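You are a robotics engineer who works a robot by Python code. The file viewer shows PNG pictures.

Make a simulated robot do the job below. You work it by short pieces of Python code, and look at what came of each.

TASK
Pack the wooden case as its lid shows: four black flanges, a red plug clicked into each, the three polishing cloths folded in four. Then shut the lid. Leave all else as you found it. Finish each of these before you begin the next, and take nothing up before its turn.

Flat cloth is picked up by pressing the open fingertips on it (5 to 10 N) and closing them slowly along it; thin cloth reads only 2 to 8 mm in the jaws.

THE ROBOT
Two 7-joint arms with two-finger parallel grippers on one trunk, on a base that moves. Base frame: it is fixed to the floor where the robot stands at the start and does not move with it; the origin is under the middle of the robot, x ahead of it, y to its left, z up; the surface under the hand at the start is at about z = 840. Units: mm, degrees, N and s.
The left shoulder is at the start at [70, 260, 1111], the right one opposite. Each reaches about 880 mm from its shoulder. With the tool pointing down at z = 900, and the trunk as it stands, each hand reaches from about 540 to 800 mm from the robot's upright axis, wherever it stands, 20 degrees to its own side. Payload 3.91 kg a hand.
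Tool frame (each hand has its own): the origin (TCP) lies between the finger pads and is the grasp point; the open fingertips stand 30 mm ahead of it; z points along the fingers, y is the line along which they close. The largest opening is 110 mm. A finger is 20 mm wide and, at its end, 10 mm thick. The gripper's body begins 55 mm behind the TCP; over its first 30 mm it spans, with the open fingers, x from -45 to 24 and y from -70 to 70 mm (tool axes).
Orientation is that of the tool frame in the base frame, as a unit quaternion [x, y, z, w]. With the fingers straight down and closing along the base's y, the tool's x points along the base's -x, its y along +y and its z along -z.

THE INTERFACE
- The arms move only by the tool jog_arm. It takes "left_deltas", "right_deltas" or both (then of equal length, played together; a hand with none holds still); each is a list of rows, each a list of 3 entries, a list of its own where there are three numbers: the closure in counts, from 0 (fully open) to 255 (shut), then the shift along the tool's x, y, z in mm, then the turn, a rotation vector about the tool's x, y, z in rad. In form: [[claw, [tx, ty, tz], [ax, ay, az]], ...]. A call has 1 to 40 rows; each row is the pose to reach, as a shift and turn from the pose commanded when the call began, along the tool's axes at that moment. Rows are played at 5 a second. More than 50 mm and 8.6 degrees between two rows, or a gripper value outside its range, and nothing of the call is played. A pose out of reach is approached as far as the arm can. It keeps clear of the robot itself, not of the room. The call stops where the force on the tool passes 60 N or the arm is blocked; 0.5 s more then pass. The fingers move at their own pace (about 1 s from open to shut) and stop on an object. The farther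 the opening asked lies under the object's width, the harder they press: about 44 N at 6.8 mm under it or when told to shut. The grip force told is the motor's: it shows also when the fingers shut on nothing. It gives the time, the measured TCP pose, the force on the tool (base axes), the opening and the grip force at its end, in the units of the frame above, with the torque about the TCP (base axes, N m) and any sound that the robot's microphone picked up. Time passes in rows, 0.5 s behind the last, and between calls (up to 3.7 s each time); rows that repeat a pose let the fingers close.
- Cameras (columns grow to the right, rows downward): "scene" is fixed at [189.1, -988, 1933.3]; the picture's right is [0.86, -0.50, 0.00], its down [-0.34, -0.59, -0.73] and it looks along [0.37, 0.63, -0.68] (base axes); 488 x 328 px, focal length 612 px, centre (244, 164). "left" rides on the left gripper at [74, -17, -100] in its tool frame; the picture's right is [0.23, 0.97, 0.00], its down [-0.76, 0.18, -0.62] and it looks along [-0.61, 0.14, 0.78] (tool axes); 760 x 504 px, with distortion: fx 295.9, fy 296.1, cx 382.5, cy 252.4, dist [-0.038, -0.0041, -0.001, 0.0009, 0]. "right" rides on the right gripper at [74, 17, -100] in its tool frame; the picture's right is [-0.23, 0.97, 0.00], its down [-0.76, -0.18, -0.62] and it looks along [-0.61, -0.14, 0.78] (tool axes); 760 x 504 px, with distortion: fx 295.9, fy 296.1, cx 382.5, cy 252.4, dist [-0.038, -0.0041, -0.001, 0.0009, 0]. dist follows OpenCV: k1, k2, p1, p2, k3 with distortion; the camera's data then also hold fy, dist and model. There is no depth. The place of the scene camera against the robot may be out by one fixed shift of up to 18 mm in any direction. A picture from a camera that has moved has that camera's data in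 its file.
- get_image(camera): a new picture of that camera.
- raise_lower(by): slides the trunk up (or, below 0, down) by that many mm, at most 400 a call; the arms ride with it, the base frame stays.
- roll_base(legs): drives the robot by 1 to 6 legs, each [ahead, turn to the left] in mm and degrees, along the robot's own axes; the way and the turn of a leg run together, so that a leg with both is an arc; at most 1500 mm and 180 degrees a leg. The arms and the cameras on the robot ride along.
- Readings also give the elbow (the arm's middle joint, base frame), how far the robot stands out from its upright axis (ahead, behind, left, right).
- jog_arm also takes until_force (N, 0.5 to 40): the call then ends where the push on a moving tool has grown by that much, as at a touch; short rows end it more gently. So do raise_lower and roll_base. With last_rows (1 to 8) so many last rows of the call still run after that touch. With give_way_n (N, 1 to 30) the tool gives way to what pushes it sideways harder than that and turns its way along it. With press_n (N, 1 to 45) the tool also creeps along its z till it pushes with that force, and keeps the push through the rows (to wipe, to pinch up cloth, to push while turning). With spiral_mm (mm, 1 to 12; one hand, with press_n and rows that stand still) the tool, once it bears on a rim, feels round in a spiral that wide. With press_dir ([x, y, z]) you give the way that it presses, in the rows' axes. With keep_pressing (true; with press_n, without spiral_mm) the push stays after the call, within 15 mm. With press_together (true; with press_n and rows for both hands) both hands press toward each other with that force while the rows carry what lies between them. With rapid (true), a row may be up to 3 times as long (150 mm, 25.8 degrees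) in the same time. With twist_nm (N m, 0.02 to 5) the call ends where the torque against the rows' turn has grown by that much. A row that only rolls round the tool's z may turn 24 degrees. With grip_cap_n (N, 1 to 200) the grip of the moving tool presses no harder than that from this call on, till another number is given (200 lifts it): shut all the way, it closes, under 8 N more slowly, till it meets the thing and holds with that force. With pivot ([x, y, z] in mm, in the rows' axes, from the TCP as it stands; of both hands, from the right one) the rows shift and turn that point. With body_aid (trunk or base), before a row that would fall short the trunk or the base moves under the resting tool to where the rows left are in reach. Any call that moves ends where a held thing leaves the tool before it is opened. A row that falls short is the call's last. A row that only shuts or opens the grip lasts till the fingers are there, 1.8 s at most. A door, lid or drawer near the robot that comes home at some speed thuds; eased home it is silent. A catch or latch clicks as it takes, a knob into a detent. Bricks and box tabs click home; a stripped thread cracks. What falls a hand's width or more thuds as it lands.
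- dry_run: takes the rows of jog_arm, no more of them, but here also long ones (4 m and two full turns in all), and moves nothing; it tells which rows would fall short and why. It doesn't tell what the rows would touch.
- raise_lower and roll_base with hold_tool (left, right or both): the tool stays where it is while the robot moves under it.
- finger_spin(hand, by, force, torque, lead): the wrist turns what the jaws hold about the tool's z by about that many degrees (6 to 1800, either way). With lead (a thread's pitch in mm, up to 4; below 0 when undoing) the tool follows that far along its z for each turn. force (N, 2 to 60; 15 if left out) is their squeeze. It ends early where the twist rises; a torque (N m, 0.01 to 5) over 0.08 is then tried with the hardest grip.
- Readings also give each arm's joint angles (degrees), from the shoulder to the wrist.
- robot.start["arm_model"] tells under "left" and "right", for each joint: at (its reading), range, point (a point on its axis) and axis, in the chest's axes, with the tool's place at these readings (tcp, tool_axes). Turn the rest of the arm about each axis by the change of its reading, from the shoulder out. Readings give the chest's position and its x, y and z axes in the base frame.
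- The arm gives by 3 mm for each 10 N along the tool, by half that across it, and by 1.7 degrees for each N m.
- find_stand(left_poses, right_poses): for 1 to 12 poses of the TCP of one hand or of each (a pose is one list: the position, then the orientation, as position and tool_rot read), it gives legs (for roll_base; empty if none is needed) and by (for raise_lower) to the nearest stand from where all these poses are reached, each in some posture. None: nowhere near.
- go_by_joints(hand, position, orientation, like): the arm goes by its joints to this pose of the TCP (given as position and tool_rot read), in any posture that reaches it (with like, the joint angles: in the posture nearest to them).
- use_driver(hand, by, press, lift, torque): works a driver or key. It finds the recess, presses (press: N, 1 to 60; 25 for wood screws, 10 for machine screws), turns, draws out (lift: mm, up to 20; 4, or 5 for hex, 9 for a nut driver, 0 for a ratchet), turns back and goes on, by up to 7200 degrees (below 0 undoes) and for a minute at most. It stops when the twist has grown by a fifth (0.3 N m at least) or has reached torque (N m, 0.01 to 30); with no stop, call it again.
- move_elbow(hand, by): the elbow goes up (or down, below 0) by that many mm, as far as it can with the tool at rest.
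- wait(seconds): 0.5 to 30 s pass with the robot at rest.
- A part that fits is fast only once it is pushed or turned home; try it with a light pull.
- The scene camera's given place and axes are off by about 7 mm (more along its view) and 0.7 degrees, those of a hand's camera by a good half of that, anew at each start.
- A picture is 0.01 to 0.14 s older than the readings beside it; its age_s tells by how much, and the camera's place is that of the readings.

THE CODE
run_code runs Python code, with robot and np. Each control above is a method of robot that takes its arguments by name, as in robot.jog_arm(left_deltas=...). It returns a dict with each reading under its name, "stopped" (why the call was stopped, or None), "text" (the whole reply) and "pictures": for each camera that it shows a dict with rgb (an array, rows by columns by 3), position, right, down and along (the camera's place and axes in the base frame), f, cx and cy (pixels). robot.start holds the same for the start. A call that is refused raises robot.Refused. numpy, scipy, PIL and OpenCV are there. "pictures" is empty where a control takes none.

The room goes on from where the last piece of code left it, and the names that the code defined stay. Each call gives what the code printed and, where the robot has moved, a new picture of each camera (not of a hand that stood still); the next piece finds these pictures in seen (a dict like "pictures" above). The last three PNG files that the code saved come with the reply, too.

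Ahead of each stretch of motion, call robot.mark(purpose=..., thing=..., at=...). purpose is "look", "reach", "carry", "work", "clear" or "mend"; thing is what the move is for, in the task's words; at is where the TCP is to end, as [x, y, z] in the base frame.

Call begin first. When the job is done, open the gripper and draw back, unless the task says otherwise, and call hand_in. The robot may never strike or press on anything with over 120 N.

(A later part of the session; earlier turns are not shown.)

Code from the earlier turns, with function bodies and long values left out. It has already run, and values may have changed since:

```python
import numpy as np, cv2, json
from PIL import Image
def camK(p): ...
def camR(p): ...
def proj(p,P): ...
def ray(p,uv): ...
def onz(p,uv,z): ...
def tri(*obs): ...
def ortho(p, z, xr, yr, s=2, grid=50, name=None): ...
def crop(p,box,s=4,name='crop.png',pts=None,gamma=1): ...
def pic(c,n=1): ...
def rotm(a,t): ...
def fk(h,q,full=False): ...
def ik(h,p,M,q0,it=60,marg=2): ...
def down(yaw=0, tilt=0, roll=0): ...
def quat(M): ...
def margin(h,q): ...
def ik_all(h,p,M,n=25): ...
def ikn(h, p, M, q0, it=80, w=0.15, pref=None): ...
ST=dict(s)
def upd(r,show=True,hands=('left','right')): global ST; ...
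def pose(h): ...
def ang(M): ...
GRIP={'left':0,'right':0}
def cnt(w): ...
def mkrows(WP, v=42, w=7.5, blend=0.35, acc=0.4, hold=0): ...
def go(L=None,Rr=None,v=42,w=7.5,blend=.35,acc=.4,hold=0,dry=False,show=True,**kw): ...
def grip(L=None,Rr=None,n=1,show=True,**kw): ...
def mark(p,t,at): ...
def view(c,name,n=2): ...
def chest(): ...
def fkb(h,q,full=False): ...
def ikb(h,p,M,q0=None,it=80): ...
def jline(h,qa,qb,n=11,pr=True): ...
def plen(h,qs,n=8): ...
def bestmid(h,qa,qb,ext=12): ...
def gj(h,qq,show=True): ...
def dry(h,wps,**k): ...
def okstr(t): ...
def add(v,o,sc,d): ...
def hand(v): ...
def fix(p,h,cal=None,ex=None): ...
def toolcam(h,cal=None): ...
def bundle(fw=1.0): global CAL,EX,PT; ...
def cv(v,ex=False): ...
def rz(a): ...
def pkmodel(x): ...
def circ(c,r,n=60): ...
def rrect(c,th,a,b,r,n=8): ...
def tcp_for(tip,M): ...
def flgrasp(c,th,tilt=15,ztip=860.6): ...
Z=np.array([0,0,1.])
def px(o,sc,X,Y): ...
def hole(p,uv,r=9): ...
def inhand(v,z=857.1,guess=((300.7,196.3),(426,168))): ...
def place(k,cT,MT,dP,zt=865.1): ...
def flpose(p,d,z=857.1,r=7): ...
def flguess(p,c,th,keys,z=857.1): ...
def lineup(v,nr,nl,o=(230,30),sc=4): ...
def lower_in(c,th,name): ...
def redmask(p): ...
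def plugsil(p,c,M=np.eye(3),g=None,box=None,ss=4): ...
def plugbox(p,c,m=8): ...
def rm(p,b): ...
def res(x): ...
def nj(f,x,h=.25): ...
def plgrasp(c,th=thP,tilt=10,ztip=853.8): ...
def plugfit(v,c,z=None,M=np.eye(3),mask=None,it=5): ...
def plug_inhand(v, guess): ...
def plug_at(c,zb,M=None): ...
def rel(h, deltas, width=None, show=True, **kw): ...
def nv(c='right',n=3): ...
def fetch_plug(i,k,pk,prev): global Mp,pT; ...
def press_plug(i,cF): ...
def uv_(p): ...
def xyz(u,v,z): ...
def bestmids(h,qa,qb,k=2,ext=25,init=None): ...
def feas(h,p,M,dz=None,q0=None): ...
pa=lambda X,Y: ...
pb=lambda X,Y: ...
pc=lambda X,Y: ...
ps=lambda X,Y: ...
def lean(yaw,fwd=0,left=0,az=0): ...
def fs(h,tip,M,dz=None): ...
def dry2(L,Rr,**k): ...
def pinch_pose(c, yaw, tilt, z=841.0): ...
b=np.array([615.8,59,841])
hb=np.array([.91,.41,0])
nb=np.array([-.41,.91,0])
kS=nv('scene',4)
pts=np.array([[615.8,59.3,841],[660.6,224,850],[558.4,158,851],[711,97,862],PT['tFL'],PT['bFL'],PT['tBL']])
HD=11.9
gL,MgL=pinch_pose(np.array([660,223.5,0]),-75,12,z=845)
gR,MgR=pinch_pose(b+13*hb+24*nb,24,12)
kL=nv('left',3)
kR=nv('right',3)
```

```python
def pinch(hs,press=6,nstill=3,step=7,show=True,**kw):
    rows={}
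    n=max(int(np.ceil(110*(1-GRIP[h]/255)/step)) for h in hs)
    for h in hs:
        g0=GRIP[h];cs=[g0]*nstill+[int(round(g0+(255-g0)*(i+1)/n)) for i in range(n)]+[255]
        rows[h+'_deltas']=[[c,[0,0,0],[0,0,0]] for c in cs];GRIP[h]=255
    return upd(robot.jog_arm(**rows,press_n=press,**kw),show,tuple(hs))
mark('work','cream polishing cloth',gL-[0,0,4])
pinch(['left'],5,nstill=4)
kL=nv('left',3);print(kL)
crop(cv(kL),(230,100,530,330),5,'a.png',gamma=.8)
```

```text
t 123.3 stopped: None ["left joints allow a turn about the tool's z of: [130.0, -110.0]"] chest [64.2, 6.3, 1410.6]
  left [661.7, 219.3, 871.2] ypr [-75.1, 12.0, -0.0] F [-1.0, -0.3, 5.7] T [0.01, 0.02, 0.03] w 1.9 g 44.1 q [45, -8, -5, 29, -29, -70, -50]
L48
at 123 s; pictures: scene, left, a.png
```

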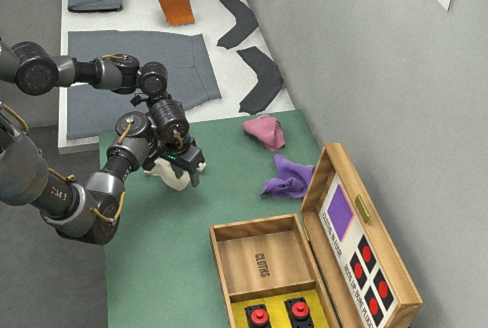

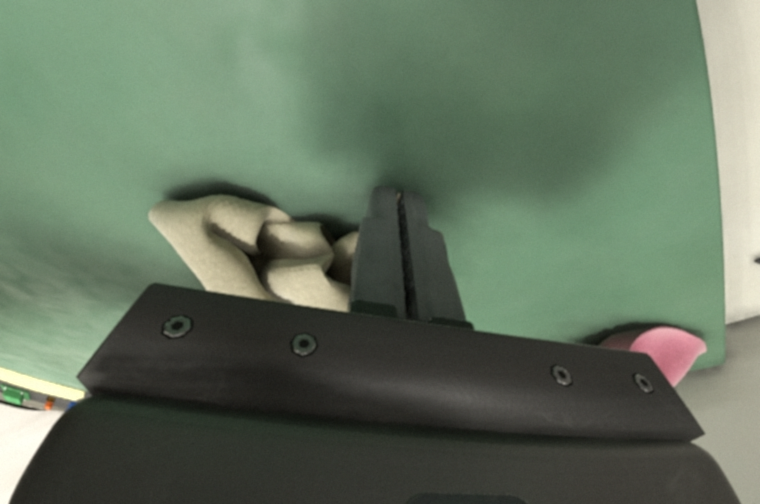

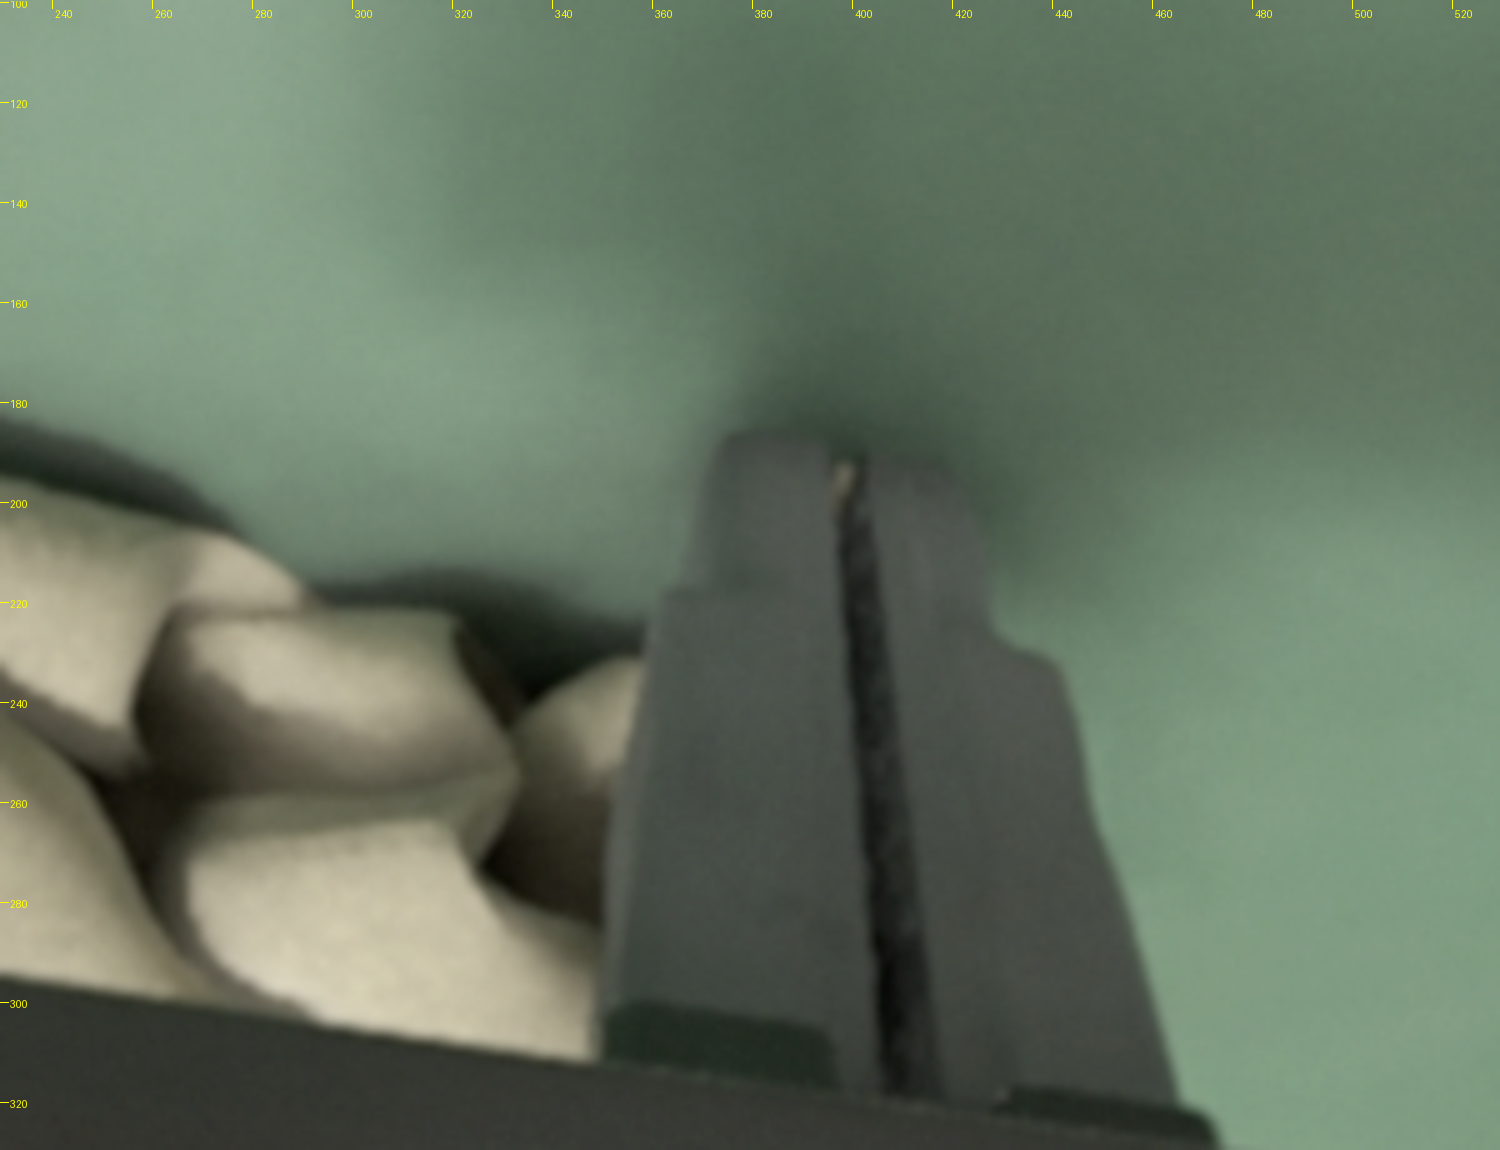

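```python
def tip(h): x,T=pose(h);return x+30*T[:,2]
ML=down(-78,25);tl_=np.array([655,228,900.])
gR,MgR=pinch_pose(b+13*hb+24*nb,24,12,z=848)
wpL=[(tcp_for(tl_-[0,3,10],ML),ML),(tcp_for(tl_,ML),ML)];wpR=[(gR+[0,-20,35],MgR),(gR,MgR)]
print(dry2(wpL,wpR))
mark('reach','cream polishing cloth',gR)
go(L=wpL,Rr=wpR,v=[22,16])
kL=nv('left',2);kR=nv('right',3);print(kL,kR)
crop(cv(kR),(230,100,630,330),4,'a.png',gamma=.8)
```

```text
[6] every row is in reach
t 126.1 stopped: None ["left joints allow a turn about the tool's z of: [240.0, -100.0]", "right joints allow a turn about the tool's z of: [0.0, -330.0]"] chest [65.3, 6.7, 1410.8]
  left [652.2, 240.7, 925.6] ypr [-77.7, 25.1, 0.0] F [0.0, -0.2, 0.1] T [0.03, 0.02, 0.05] w 1.9 g 44.1 q [42, -7, 19, 42, -54, -81, -45]
  right [622.0, 87.8, 878.7] ypr [24.0, 12.0, -0.1] F [0.0, 0.3, 0.0] T [-0.05, 0.0, -0.02] w 41.0 g 0.1 q [24, -9, -27, 67, 3, -81, 13]
L49 R50
at 126 s; pictures: scene, right, left, a.png
```

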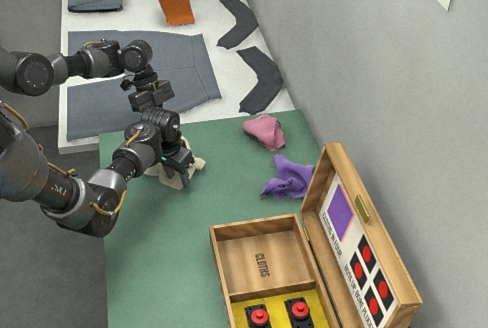

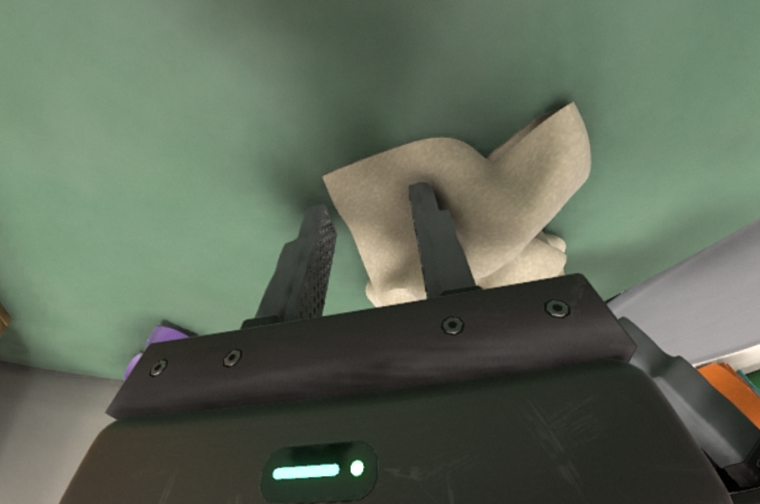

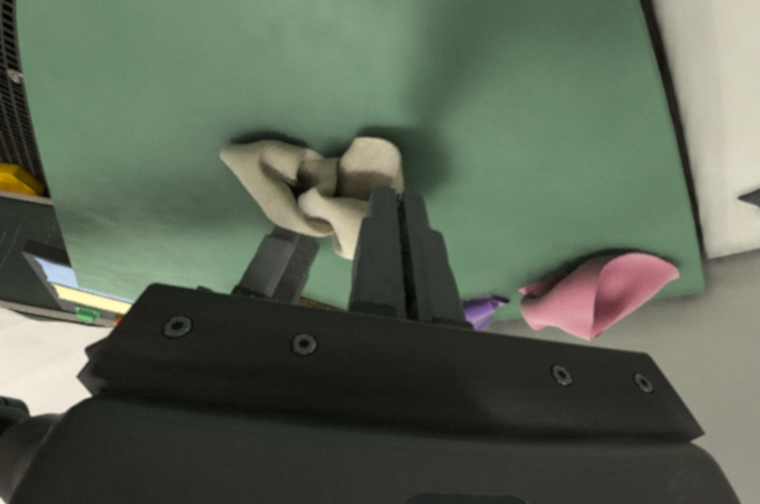

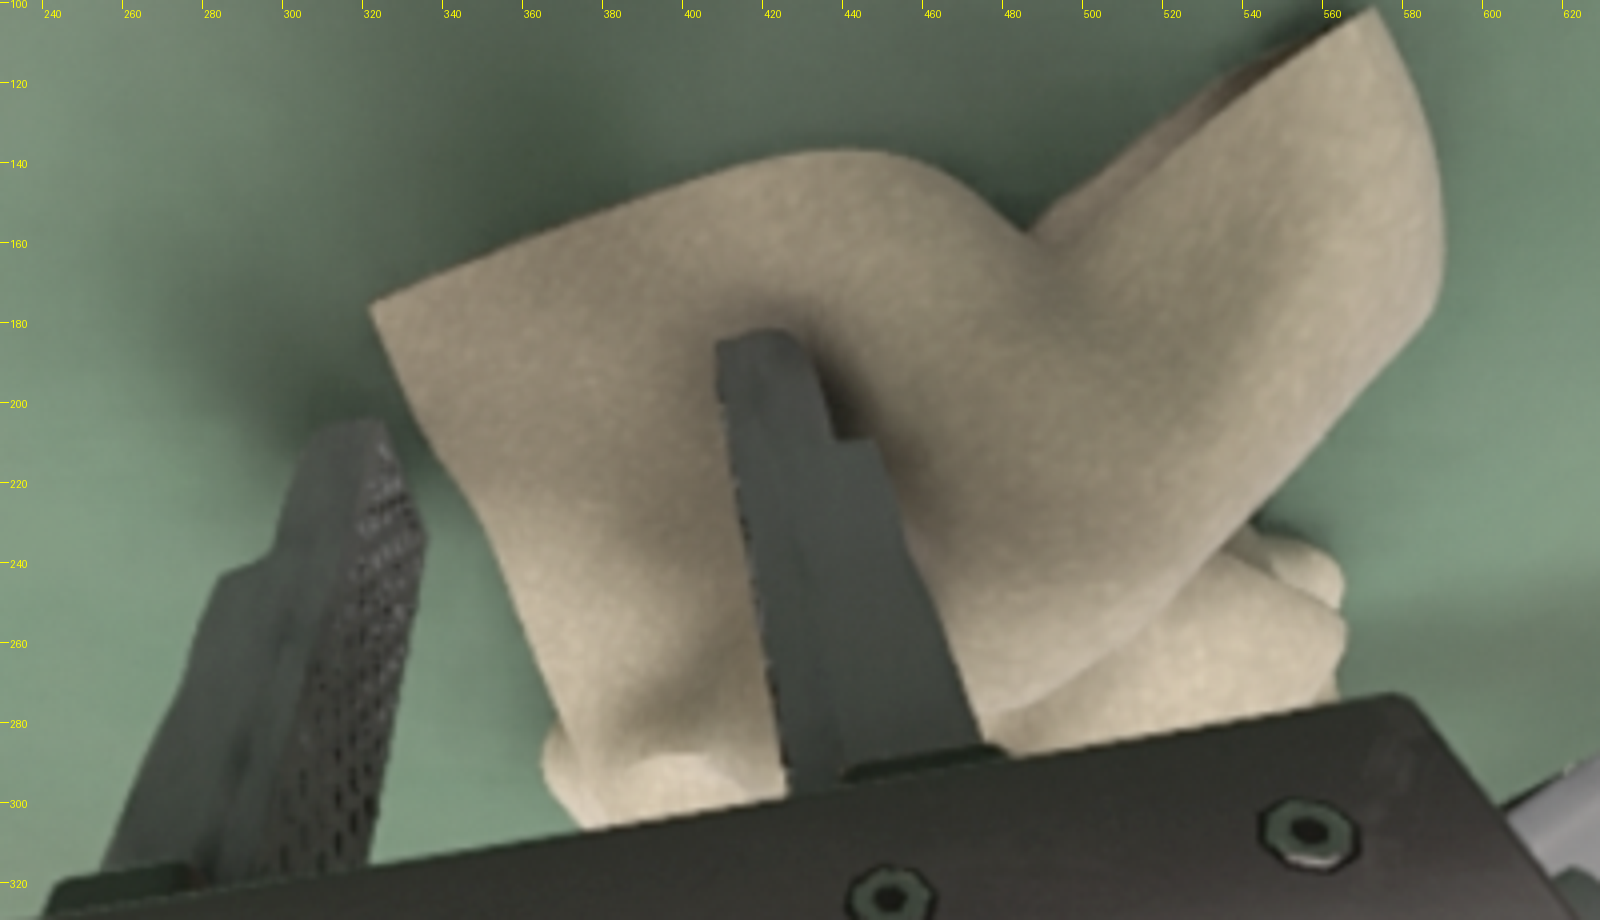

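```python
p=cv('R50');x,T=pose('right')
for uv in((322.5,176),(350,228),(380,153)): q_=onz(p,np.array(uv,float),841.5);print(q_,T.T@(q_-x))
b2=onz(p,np.array([322.5,176.]),841.5);h2=onz(p,np.array([350,228.]),842)-b2;h2[2]=0;h2/=np.linalg.norm(h2);n2=np.cross(Z,h2);print(h2)
gR,MgR=pinch_pose(b2+10*h2+23*n2,24,12,z=843.5);print(gR-x)
mark('work','cream polishing cloth',gR)
go(Rr=[(gR+[0,0,2],MgR),(gR,MgR)],v=6,show=False)
pinch(['right'],6,nstill=3)
kR=nv('right',3);print(kR)
crop(cv(kR),(230,100,630,330),4,'a.png',gamma=.8)
```

```text
[615.92  65.29 841.5 ] [ 22.1  -18.03  33.37]
[649.37  82.43 841.5 ] [-14.61 -15.99  41.14]
[599.38  90.3  841.5 ] [26.92 11.54 32.31]
[0.89 0.46 0.  ]
[-4.55  3.96 -3.78]
t 130.4 stopped: None ["right joints allow a turn about the tool's z of: [0.0, -330.0]"] chest [64.5, 6.6, 1410.8]
  right [618.2, 93.3, 873.0] ypr [23.8, 12.1, 0.1] F [0.2, 0.7, 5.8] T [-0.01, -0.06, -0.01] w 2.2 g 43.8 q [24, -10, -27, 65, 4, -80, 13]
R51
at 130 s; pictures: scene, right, a.png
```

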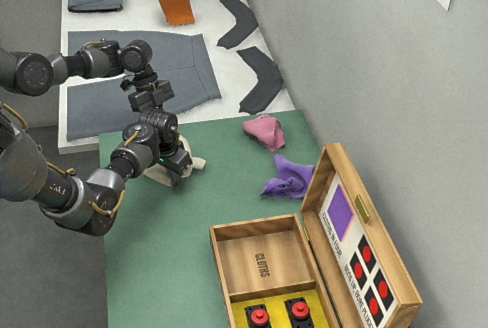

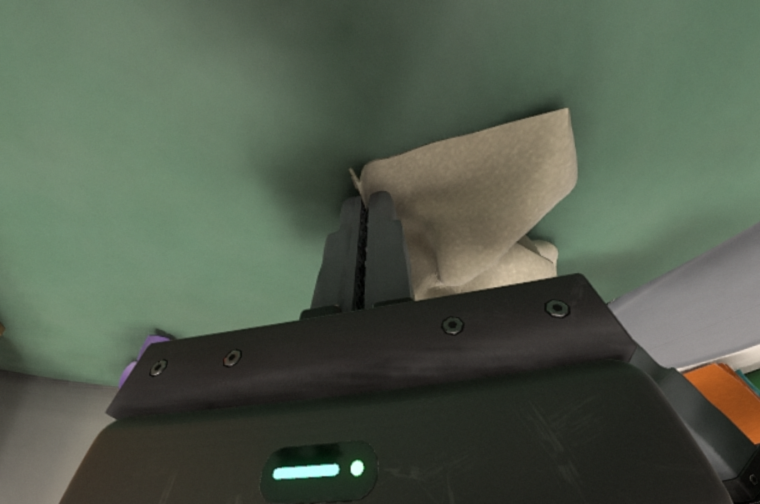

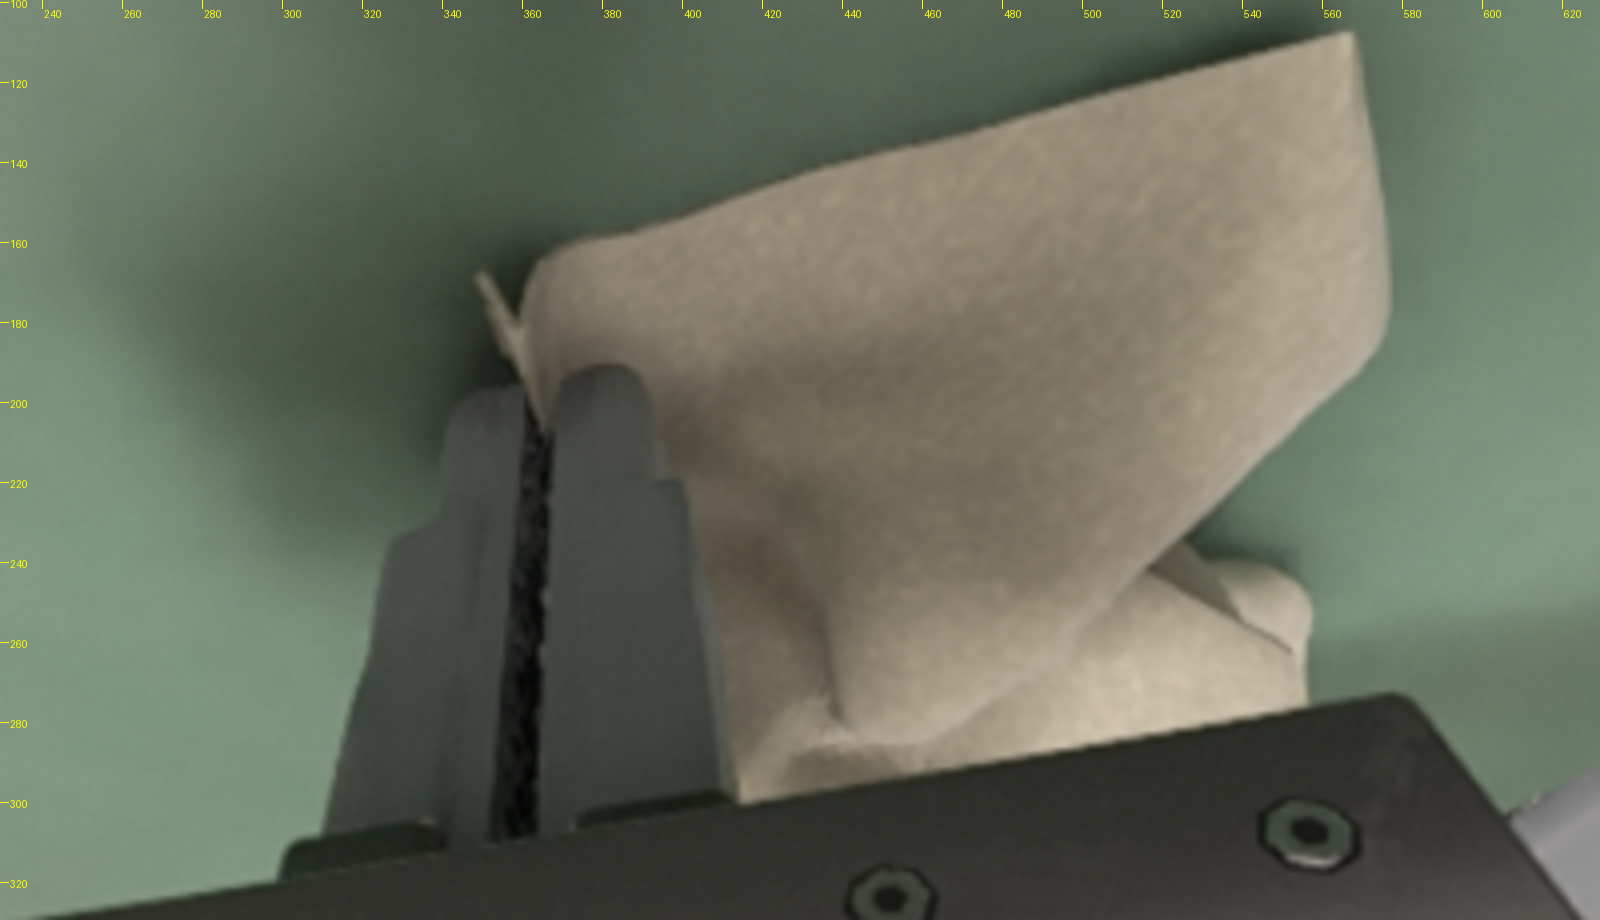

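```python
def rb(x,y,z):
    c,A=chest();hd=np.degrees(np.arctan2(A[1,0],A[0,0]));return np.array([c[0],c[1],0])+rz(hd)@np.array([x,y,z],float)
def inrb(p):
    c,A=chest();hd=np.degrees(np.arctan2(A[1,0],A[0,0]));return rz(-hd)@(np.array(p,float)-[c[0],c[1],0])
def W(tp,M,w=None): return (tcp_for(tp,M),M,w)
print(inrb(tip('left')),inrb(tip('right')))
def pair(x,z,half,fwd,inw=12,yc=0,yawR=88,yawL=-88):
    return W(rb(x,yc+half,z),lean(yawL+HD,fwd,-inw,HD)),W(rb(x,yc-half,z),lean(yawR+HD,fwd,inw,HD))
l1,r1=W(rb(610,100,985),lean(-88+HD,12,-20,HD)),W(rb(585,-70,960),lean(50+HD,20,10,HD))
l2,r2=pair(590,1115,98,45)
print(dry2([l1,l2],[r1,r2]))
```

```text
[622.96  94.76 898.53] [565.81 -28.25 843.67]
[15] every row is in reach
at 130 s; pictures: scene
```

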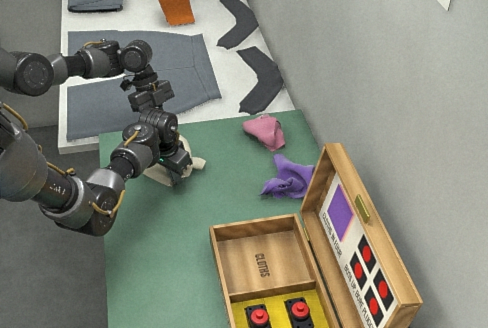

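```python
mark('carry','cream polishing cloth',(l2[0]+r2[0])/2)
go(L=[l1,l2],Rr=[r1,r2],v=30)
def look(n=3):
    k=[nv('left',n),nv('right',n),nv('scene',n+2)];print(k);return k
K=look()
crop(cv(K[2]),(100,40,320,220),6,'a.png')
```

```text
t 138.4 stopped: None ["left joints allow a turn about the tool's z of: [260.0, -100.0]", "right joints allow a turn about the tool's z of: [100.0, -260.0]"] chest [65.3, 6.5, 1410.7]
  left [601.2, 226.8, 1135.4] ypr [-85.2, 10.1, 45.2] F [-0.2, 0.0, -0.1] T [-0.02, 0.05, 0.0] w 1.9 g 43.7 q [76, 27, -86, 115, -70, -54, 71]
  right [642.7, 21.1, 1132.7] ypr [108.9, 10.0, -45.5] F [-0.2, 0.8, -1.4] T [0.0, -0.09, -0.11] w 2.2 g 44.4 q [79, 27, -90, 116, -67, -54, 73]
['L52', 'R53', 'S54']
at 141 s; pictures: scene, right, left, a.png
```

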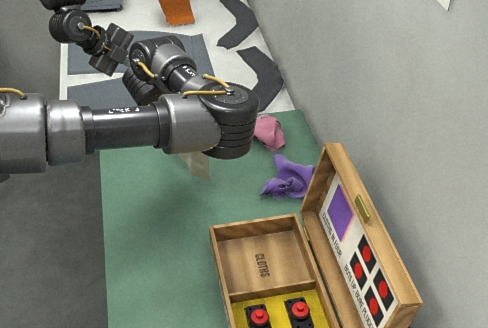

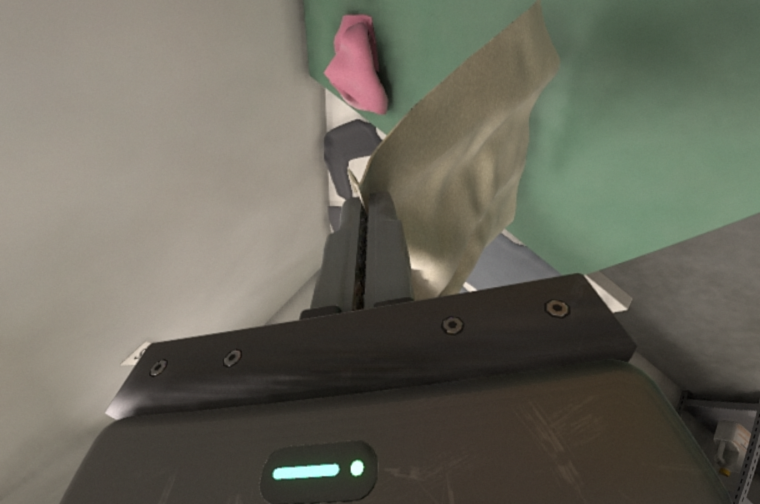

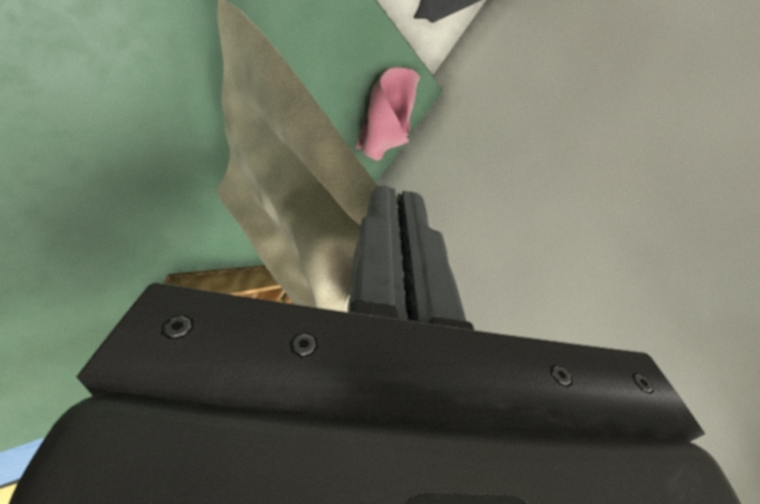

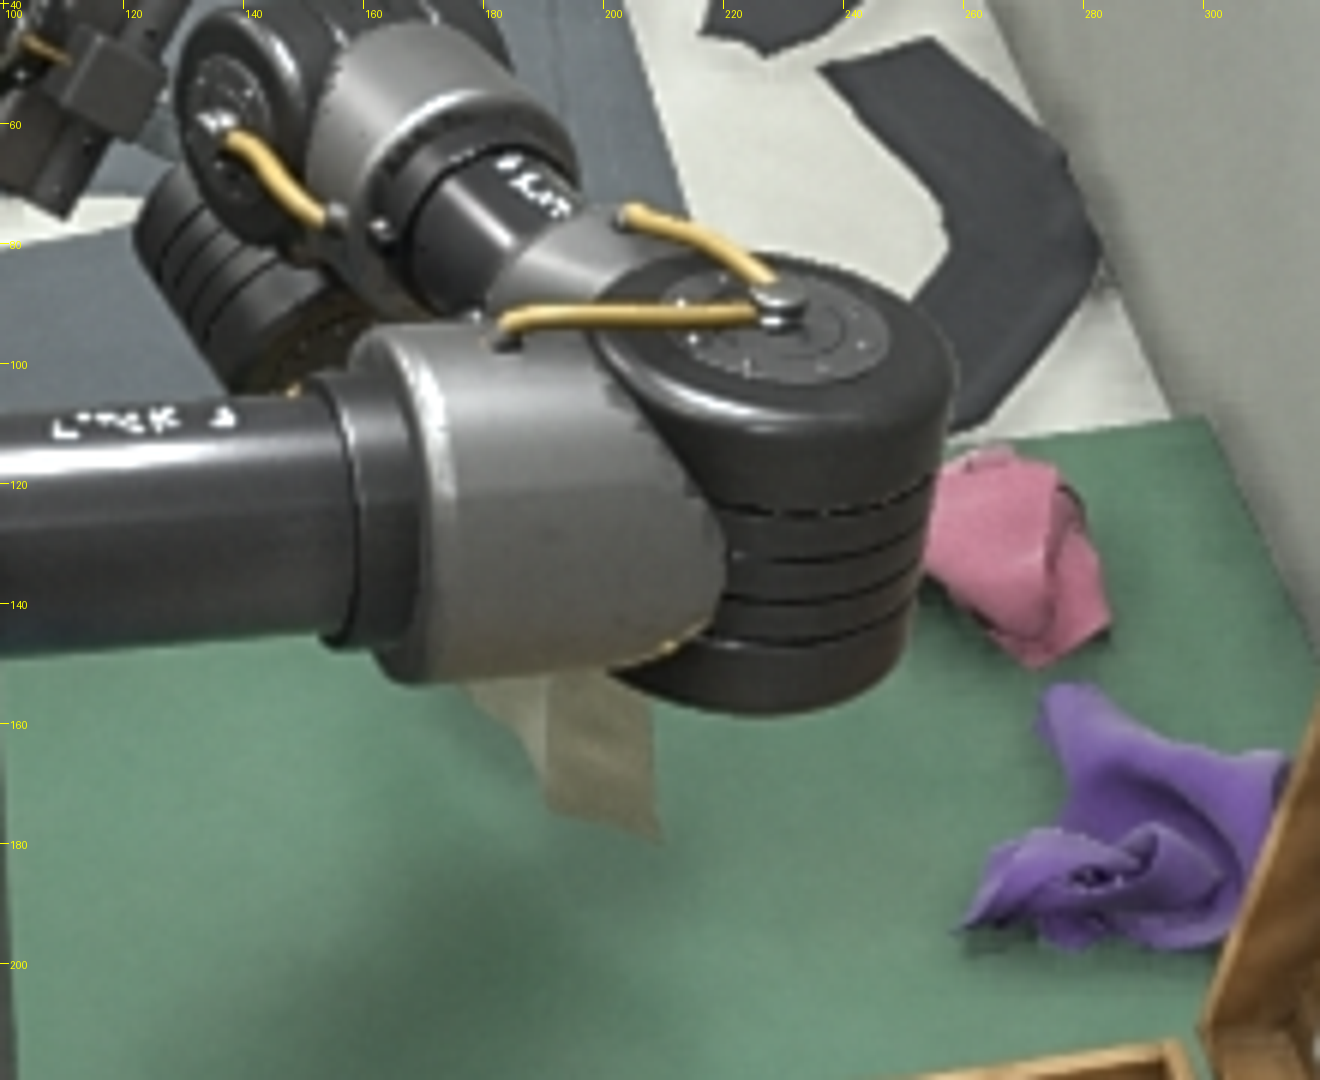

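```python
A_,B_,S=cv('L52'),cv('R53'),cv('S54')
for nm,o in (('right low',[(B_,(538,3)),(S,(209.7,180)),(A_,(219,190))]),('left low',[(A_,(218,-3)),(B_,(514,218))]),('wave',[(B_,(559,63)),(S,(190.5,174)),(A_,(229,160))])):
    X,e=tri(*[(p,np.array(q,float)) for p,q in o]);print(nm,X,inrb(X),e)
print(inrb(tip('left')),inrb(tip('right')))
im=Image.new('RGB',(1500,1000));im.paste(crop(A_,(180,0,430,330),3,None,gamma=.8),(0,0));im.paste(crop(B_,(330,0,580,330),3,None,gamma=.8),(750,0));im.save('a.png')
```

```text
right low [679.13  27.14 860.35] [ 604.84 -106.69  860.35] [8.1, 10.1, 17.5]
left low [629.55 243.44 897.23] [601.04 115.19 897.23] [0.2, 0.2]
wave [660.07  75.26 859.66] [596.14 -55.66 859.66] [8.4, 4.5, 8.9]
[ 590.53   98.45 1114.59] [ 588.75  -98.87 1111.99]
at 141 s; pictures: a.png
```

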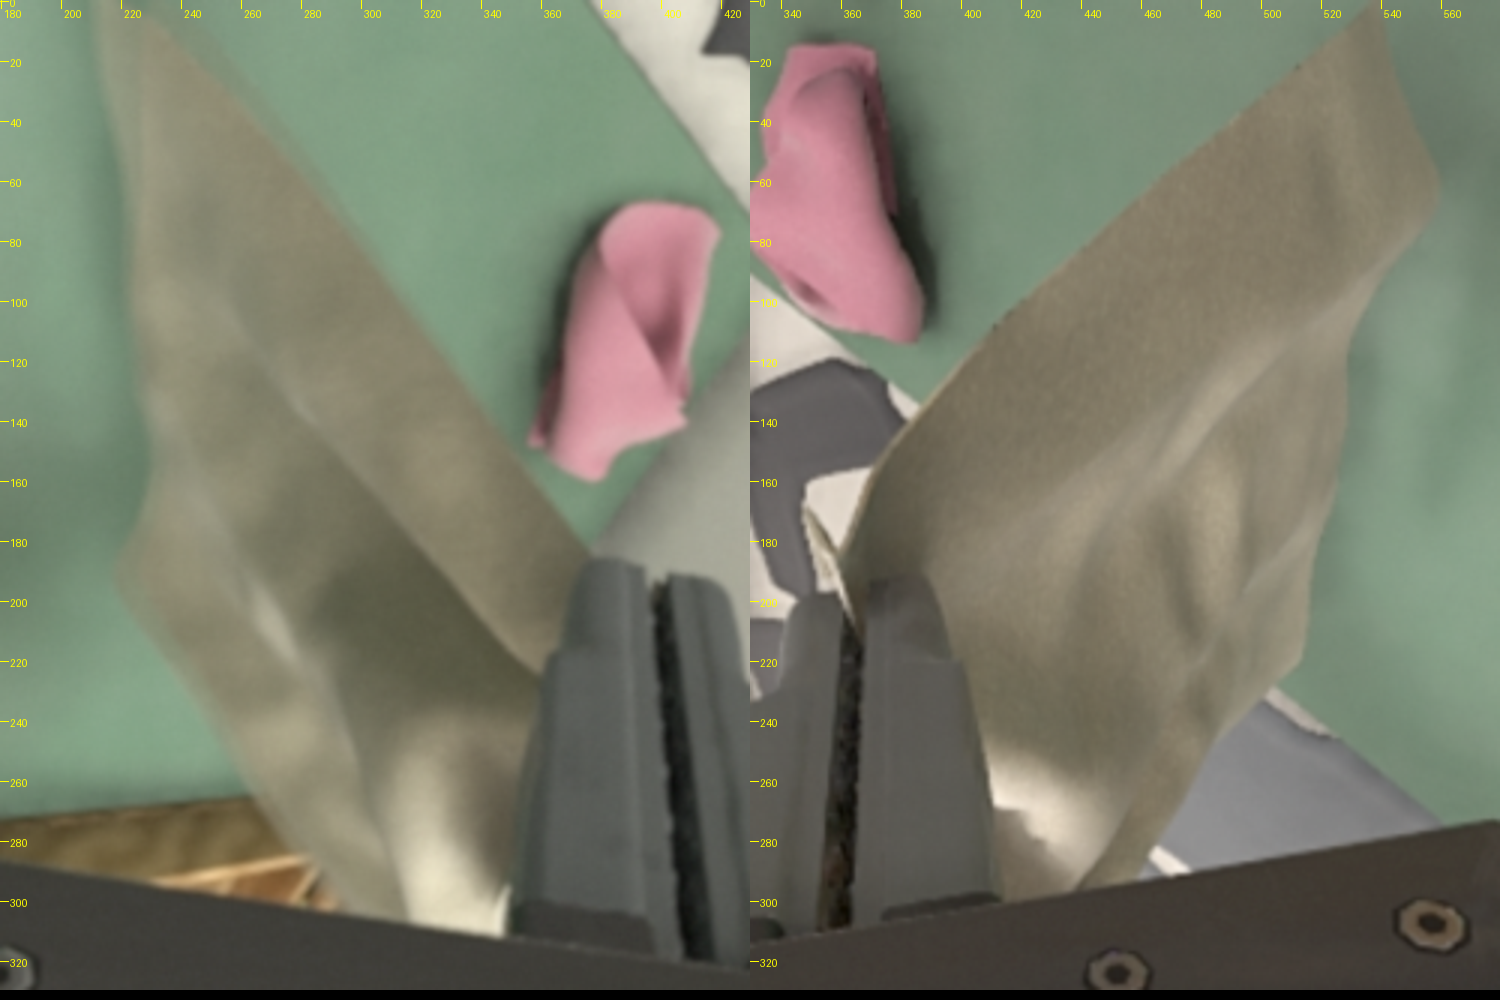

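```python
upd(robot.wait(seconds=3))
K=look(1)
A_,B_,S=[cv(k) for k in K]
im=Image.new('RGB',(1500,1300));im.paste(crop(A_,(180,0,430,330),3,None,gamma=.8),(0,0));im.paste(crop(B_,(330,0,580,330),3,None,gamma=.8),(750,0));im.paste(crop(S,(160,145,240,195),6,None),(0,1000));im.save('a.png')
```

```text
t 143.6 stopped: None [] chest [65.3, 6.6, 1410.7]
  left [601.4, 226.7, 1135.4] ypr [-85.2, 10.1, 45.1] F [-0.1, 0.0, -0.1] T [-0.02, 0.05, 0.0] w 1.9 g 43.8 q [76, 27, -86, 115, -70, -54, 71]
  right [642.7, 21.4, 1132.4] ypr [108.8, 10.0, -45.5] F [-0.2, 0.7, -1.2] T [-0.01, -0.08, -0.11] w 2.2 g 43.9 q [79, 27, -90, 116, -67, -54, 73]
['L55', 'R56', 'S57']
at 144 s; pictures: scene, a.png
```

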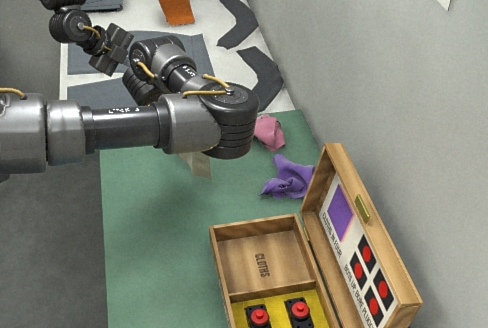

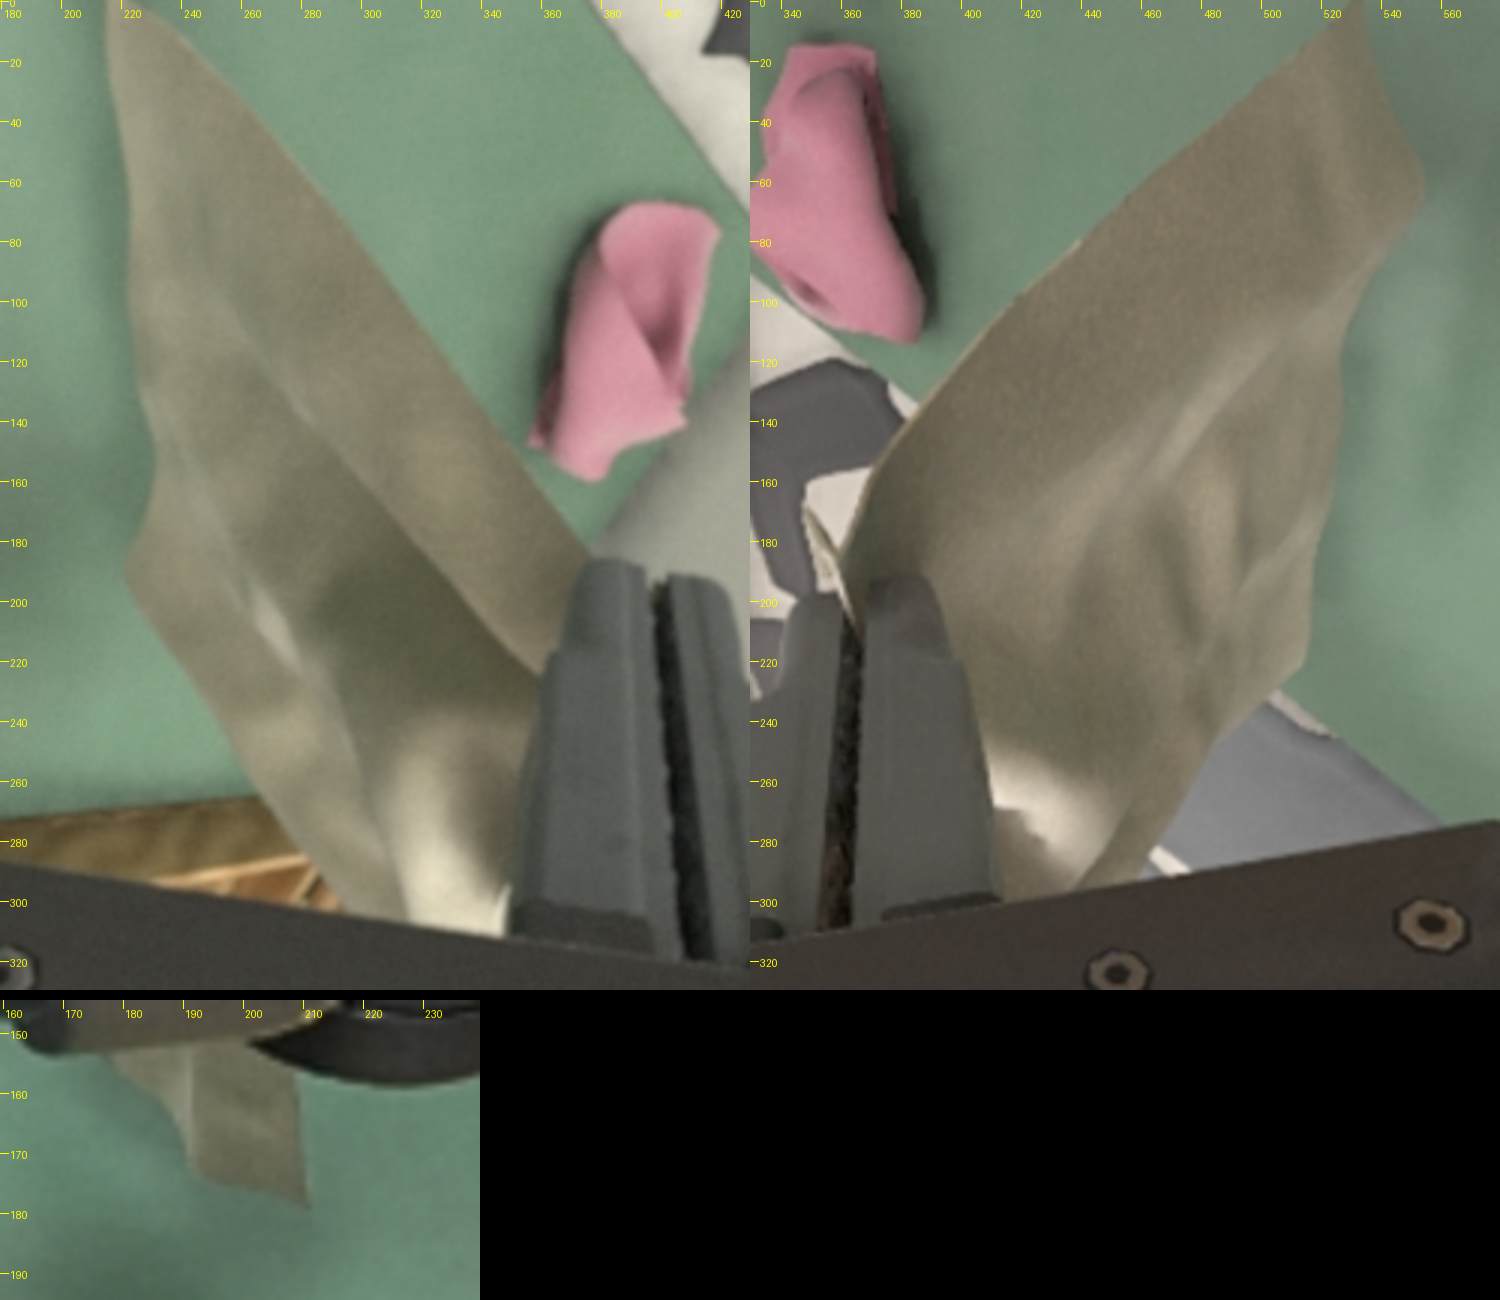

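```python
for nm,o in (('right low',[(B_,(533,-3)),(S,(211.3,179.5))]),('left low',[(A_,(215,-10)),(B_,(514,218))]),('wave',[(B_,(555,63)),(S,(192,174)),(A_,(221,190))])):
    X,e=tri(*[(p,np.array(q,float)) for p,q in o]);print(nm,X,inrb(X),e,proj(A_,X))
for h,p in(('left',A_),('right',B_)):
    print(h,'other tip',proj(p,tip('right' if h=='left' else 'left')))
```

```text
right low [686.1   16.08 879.16] [ 609.35 -119.05  879.16] [0.4, 0.4] [244.35 206.48]
left low [629.36 246.84 893.99] [601.54 118.46 893.99] [1.0, 1.0] [216.54  -9.72]
wave [650.85  54.45 885.27] [582.79 -74.21 885.27] [1.8, 1.5, 0.6] [221.27 189.53]
left other tip [334.76 349.14]
right other tip [422.26 349.82]
at 144 s; pictures: none, as the robot has not moved
```

```python
def pair2(x,z,half,fwd,dzL=0,inw=12,yc=0):
    return W(rb(x,yc+half,z+dzL),lean(-88+HD,fwd,-inw,HD)),W(rb(x,yc-half,z),lean(88+HD,fwd,inw,HD))
P=[pair2(660,1092,105,45,-8),pair2(570,1022,106,36,-8),pair2(480,953,106,28,-8)]
wl,wr=[p[0] for p in P],[p[1] for p in P]
t=dry2(wl,wr);print(t)
if 'every' in t:
    mark('work','cream polishing cloth',(wl[-1][0]+wr[-1][0])/2)
    go(L=wl,Rr=wr,v=[16,20,20],blend=.25,acc=.3)
    K=look(2)
    A_,B_,S=[cv(k) for k in K]
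    crop(S,(110,110,270,230),7,'a.png')
```

```text
[10] every row is in reach
t 148.0 stopped: None ["left joints allow a turn about the tool's z of: [260.0, -140.0]", "right joints allow a turn about the tool's z of: [120.0, -260.0]"] chest [65.2, 6.7, 1411.2]
  left [498.3, 213.3, 971.1] ypr [-82.0, 11.4, 28.4] F [0.2, -0.5, 0.1] T [-0.04, 0.0, -0.01] w 1.9 g 43.4 q [58, 30, -92, 113, -56, -55, 60]
  right [544.3, -7.5, 979.6] ypr [106.1, 11.6, -28.3] F [0.2, 1.3, -0.5] T [0.0, 0.02, -0.03] w 2.2 g 44.0 q [62, 29, -95, 114, -57, -54, 65]
['L58', 'R59', 'S60']
at 148 s; pictures: scene, right, left, a.png
```

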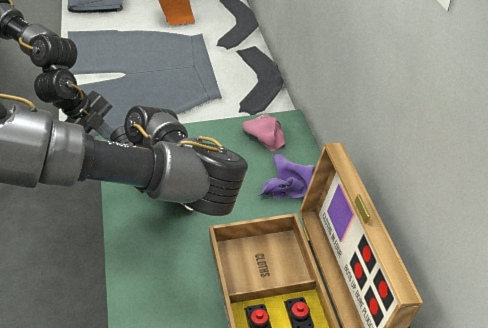

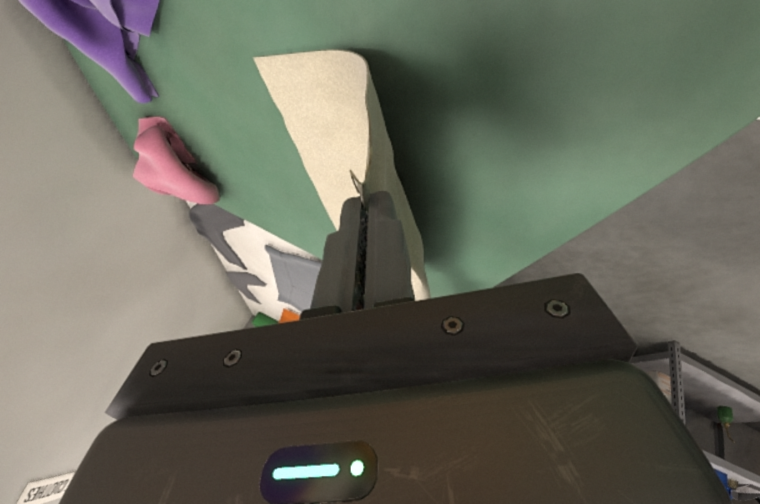

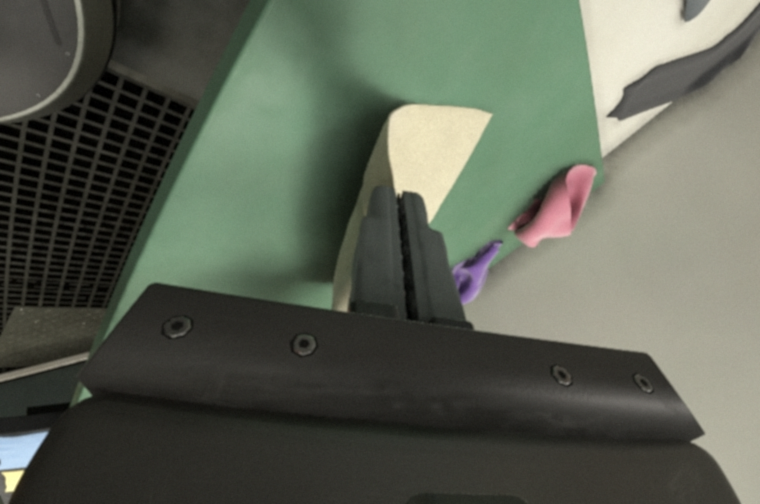

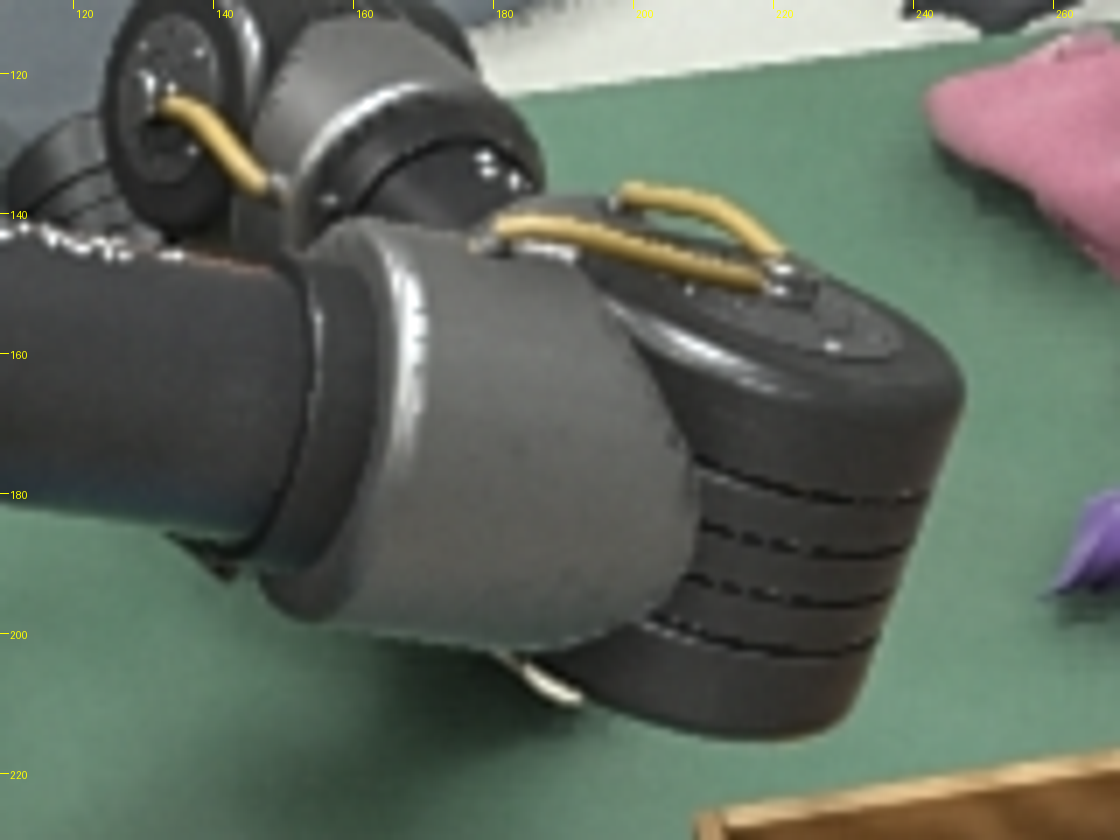

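```python
cR=inrb(onz(B_,np.array([253.5,57]),841.5));cL=inrb(onz(A_,np.array([493.5,114]),841.5));print(cR,cL,np.linalg.norm(cR-cL))
print('side hems',inrb(onz(B_,np.array([335,50.]),843)),inrb(onz(A_,np.array([420,104.]),843)))
print('far hem',inrb(onz(B_,np.array([337,230.]),841.5)),inrb(onz(A_,np.array([431,221.]),841.5)))
print(inrb(tip('left')),inrb(tip('right')))
im=Image.new('RGB',(1500,1000));im.paste(crop(A_,(320,80,507,320),4,None,gamma=.8),(0,0));im.paste(crop(B_,(243,35,430,285),4,None,gamma=.8),(750,0));im.save('a.png')
```

```text
[ 629.45 -149.91  841.5 ] [639.75  97.77 841.5 ] 247.89418519495493
side hems [ 547.53 -145.33  843.  ] [553.86 104.05 843.  ]
far hem [642.5   69.05 841.5 ] [634.89 -44.71 841.5 ]
[480.34 106.43 945.24] [ 479.61 -106.61  953.72]
at 148 s; pictures: a.png
```

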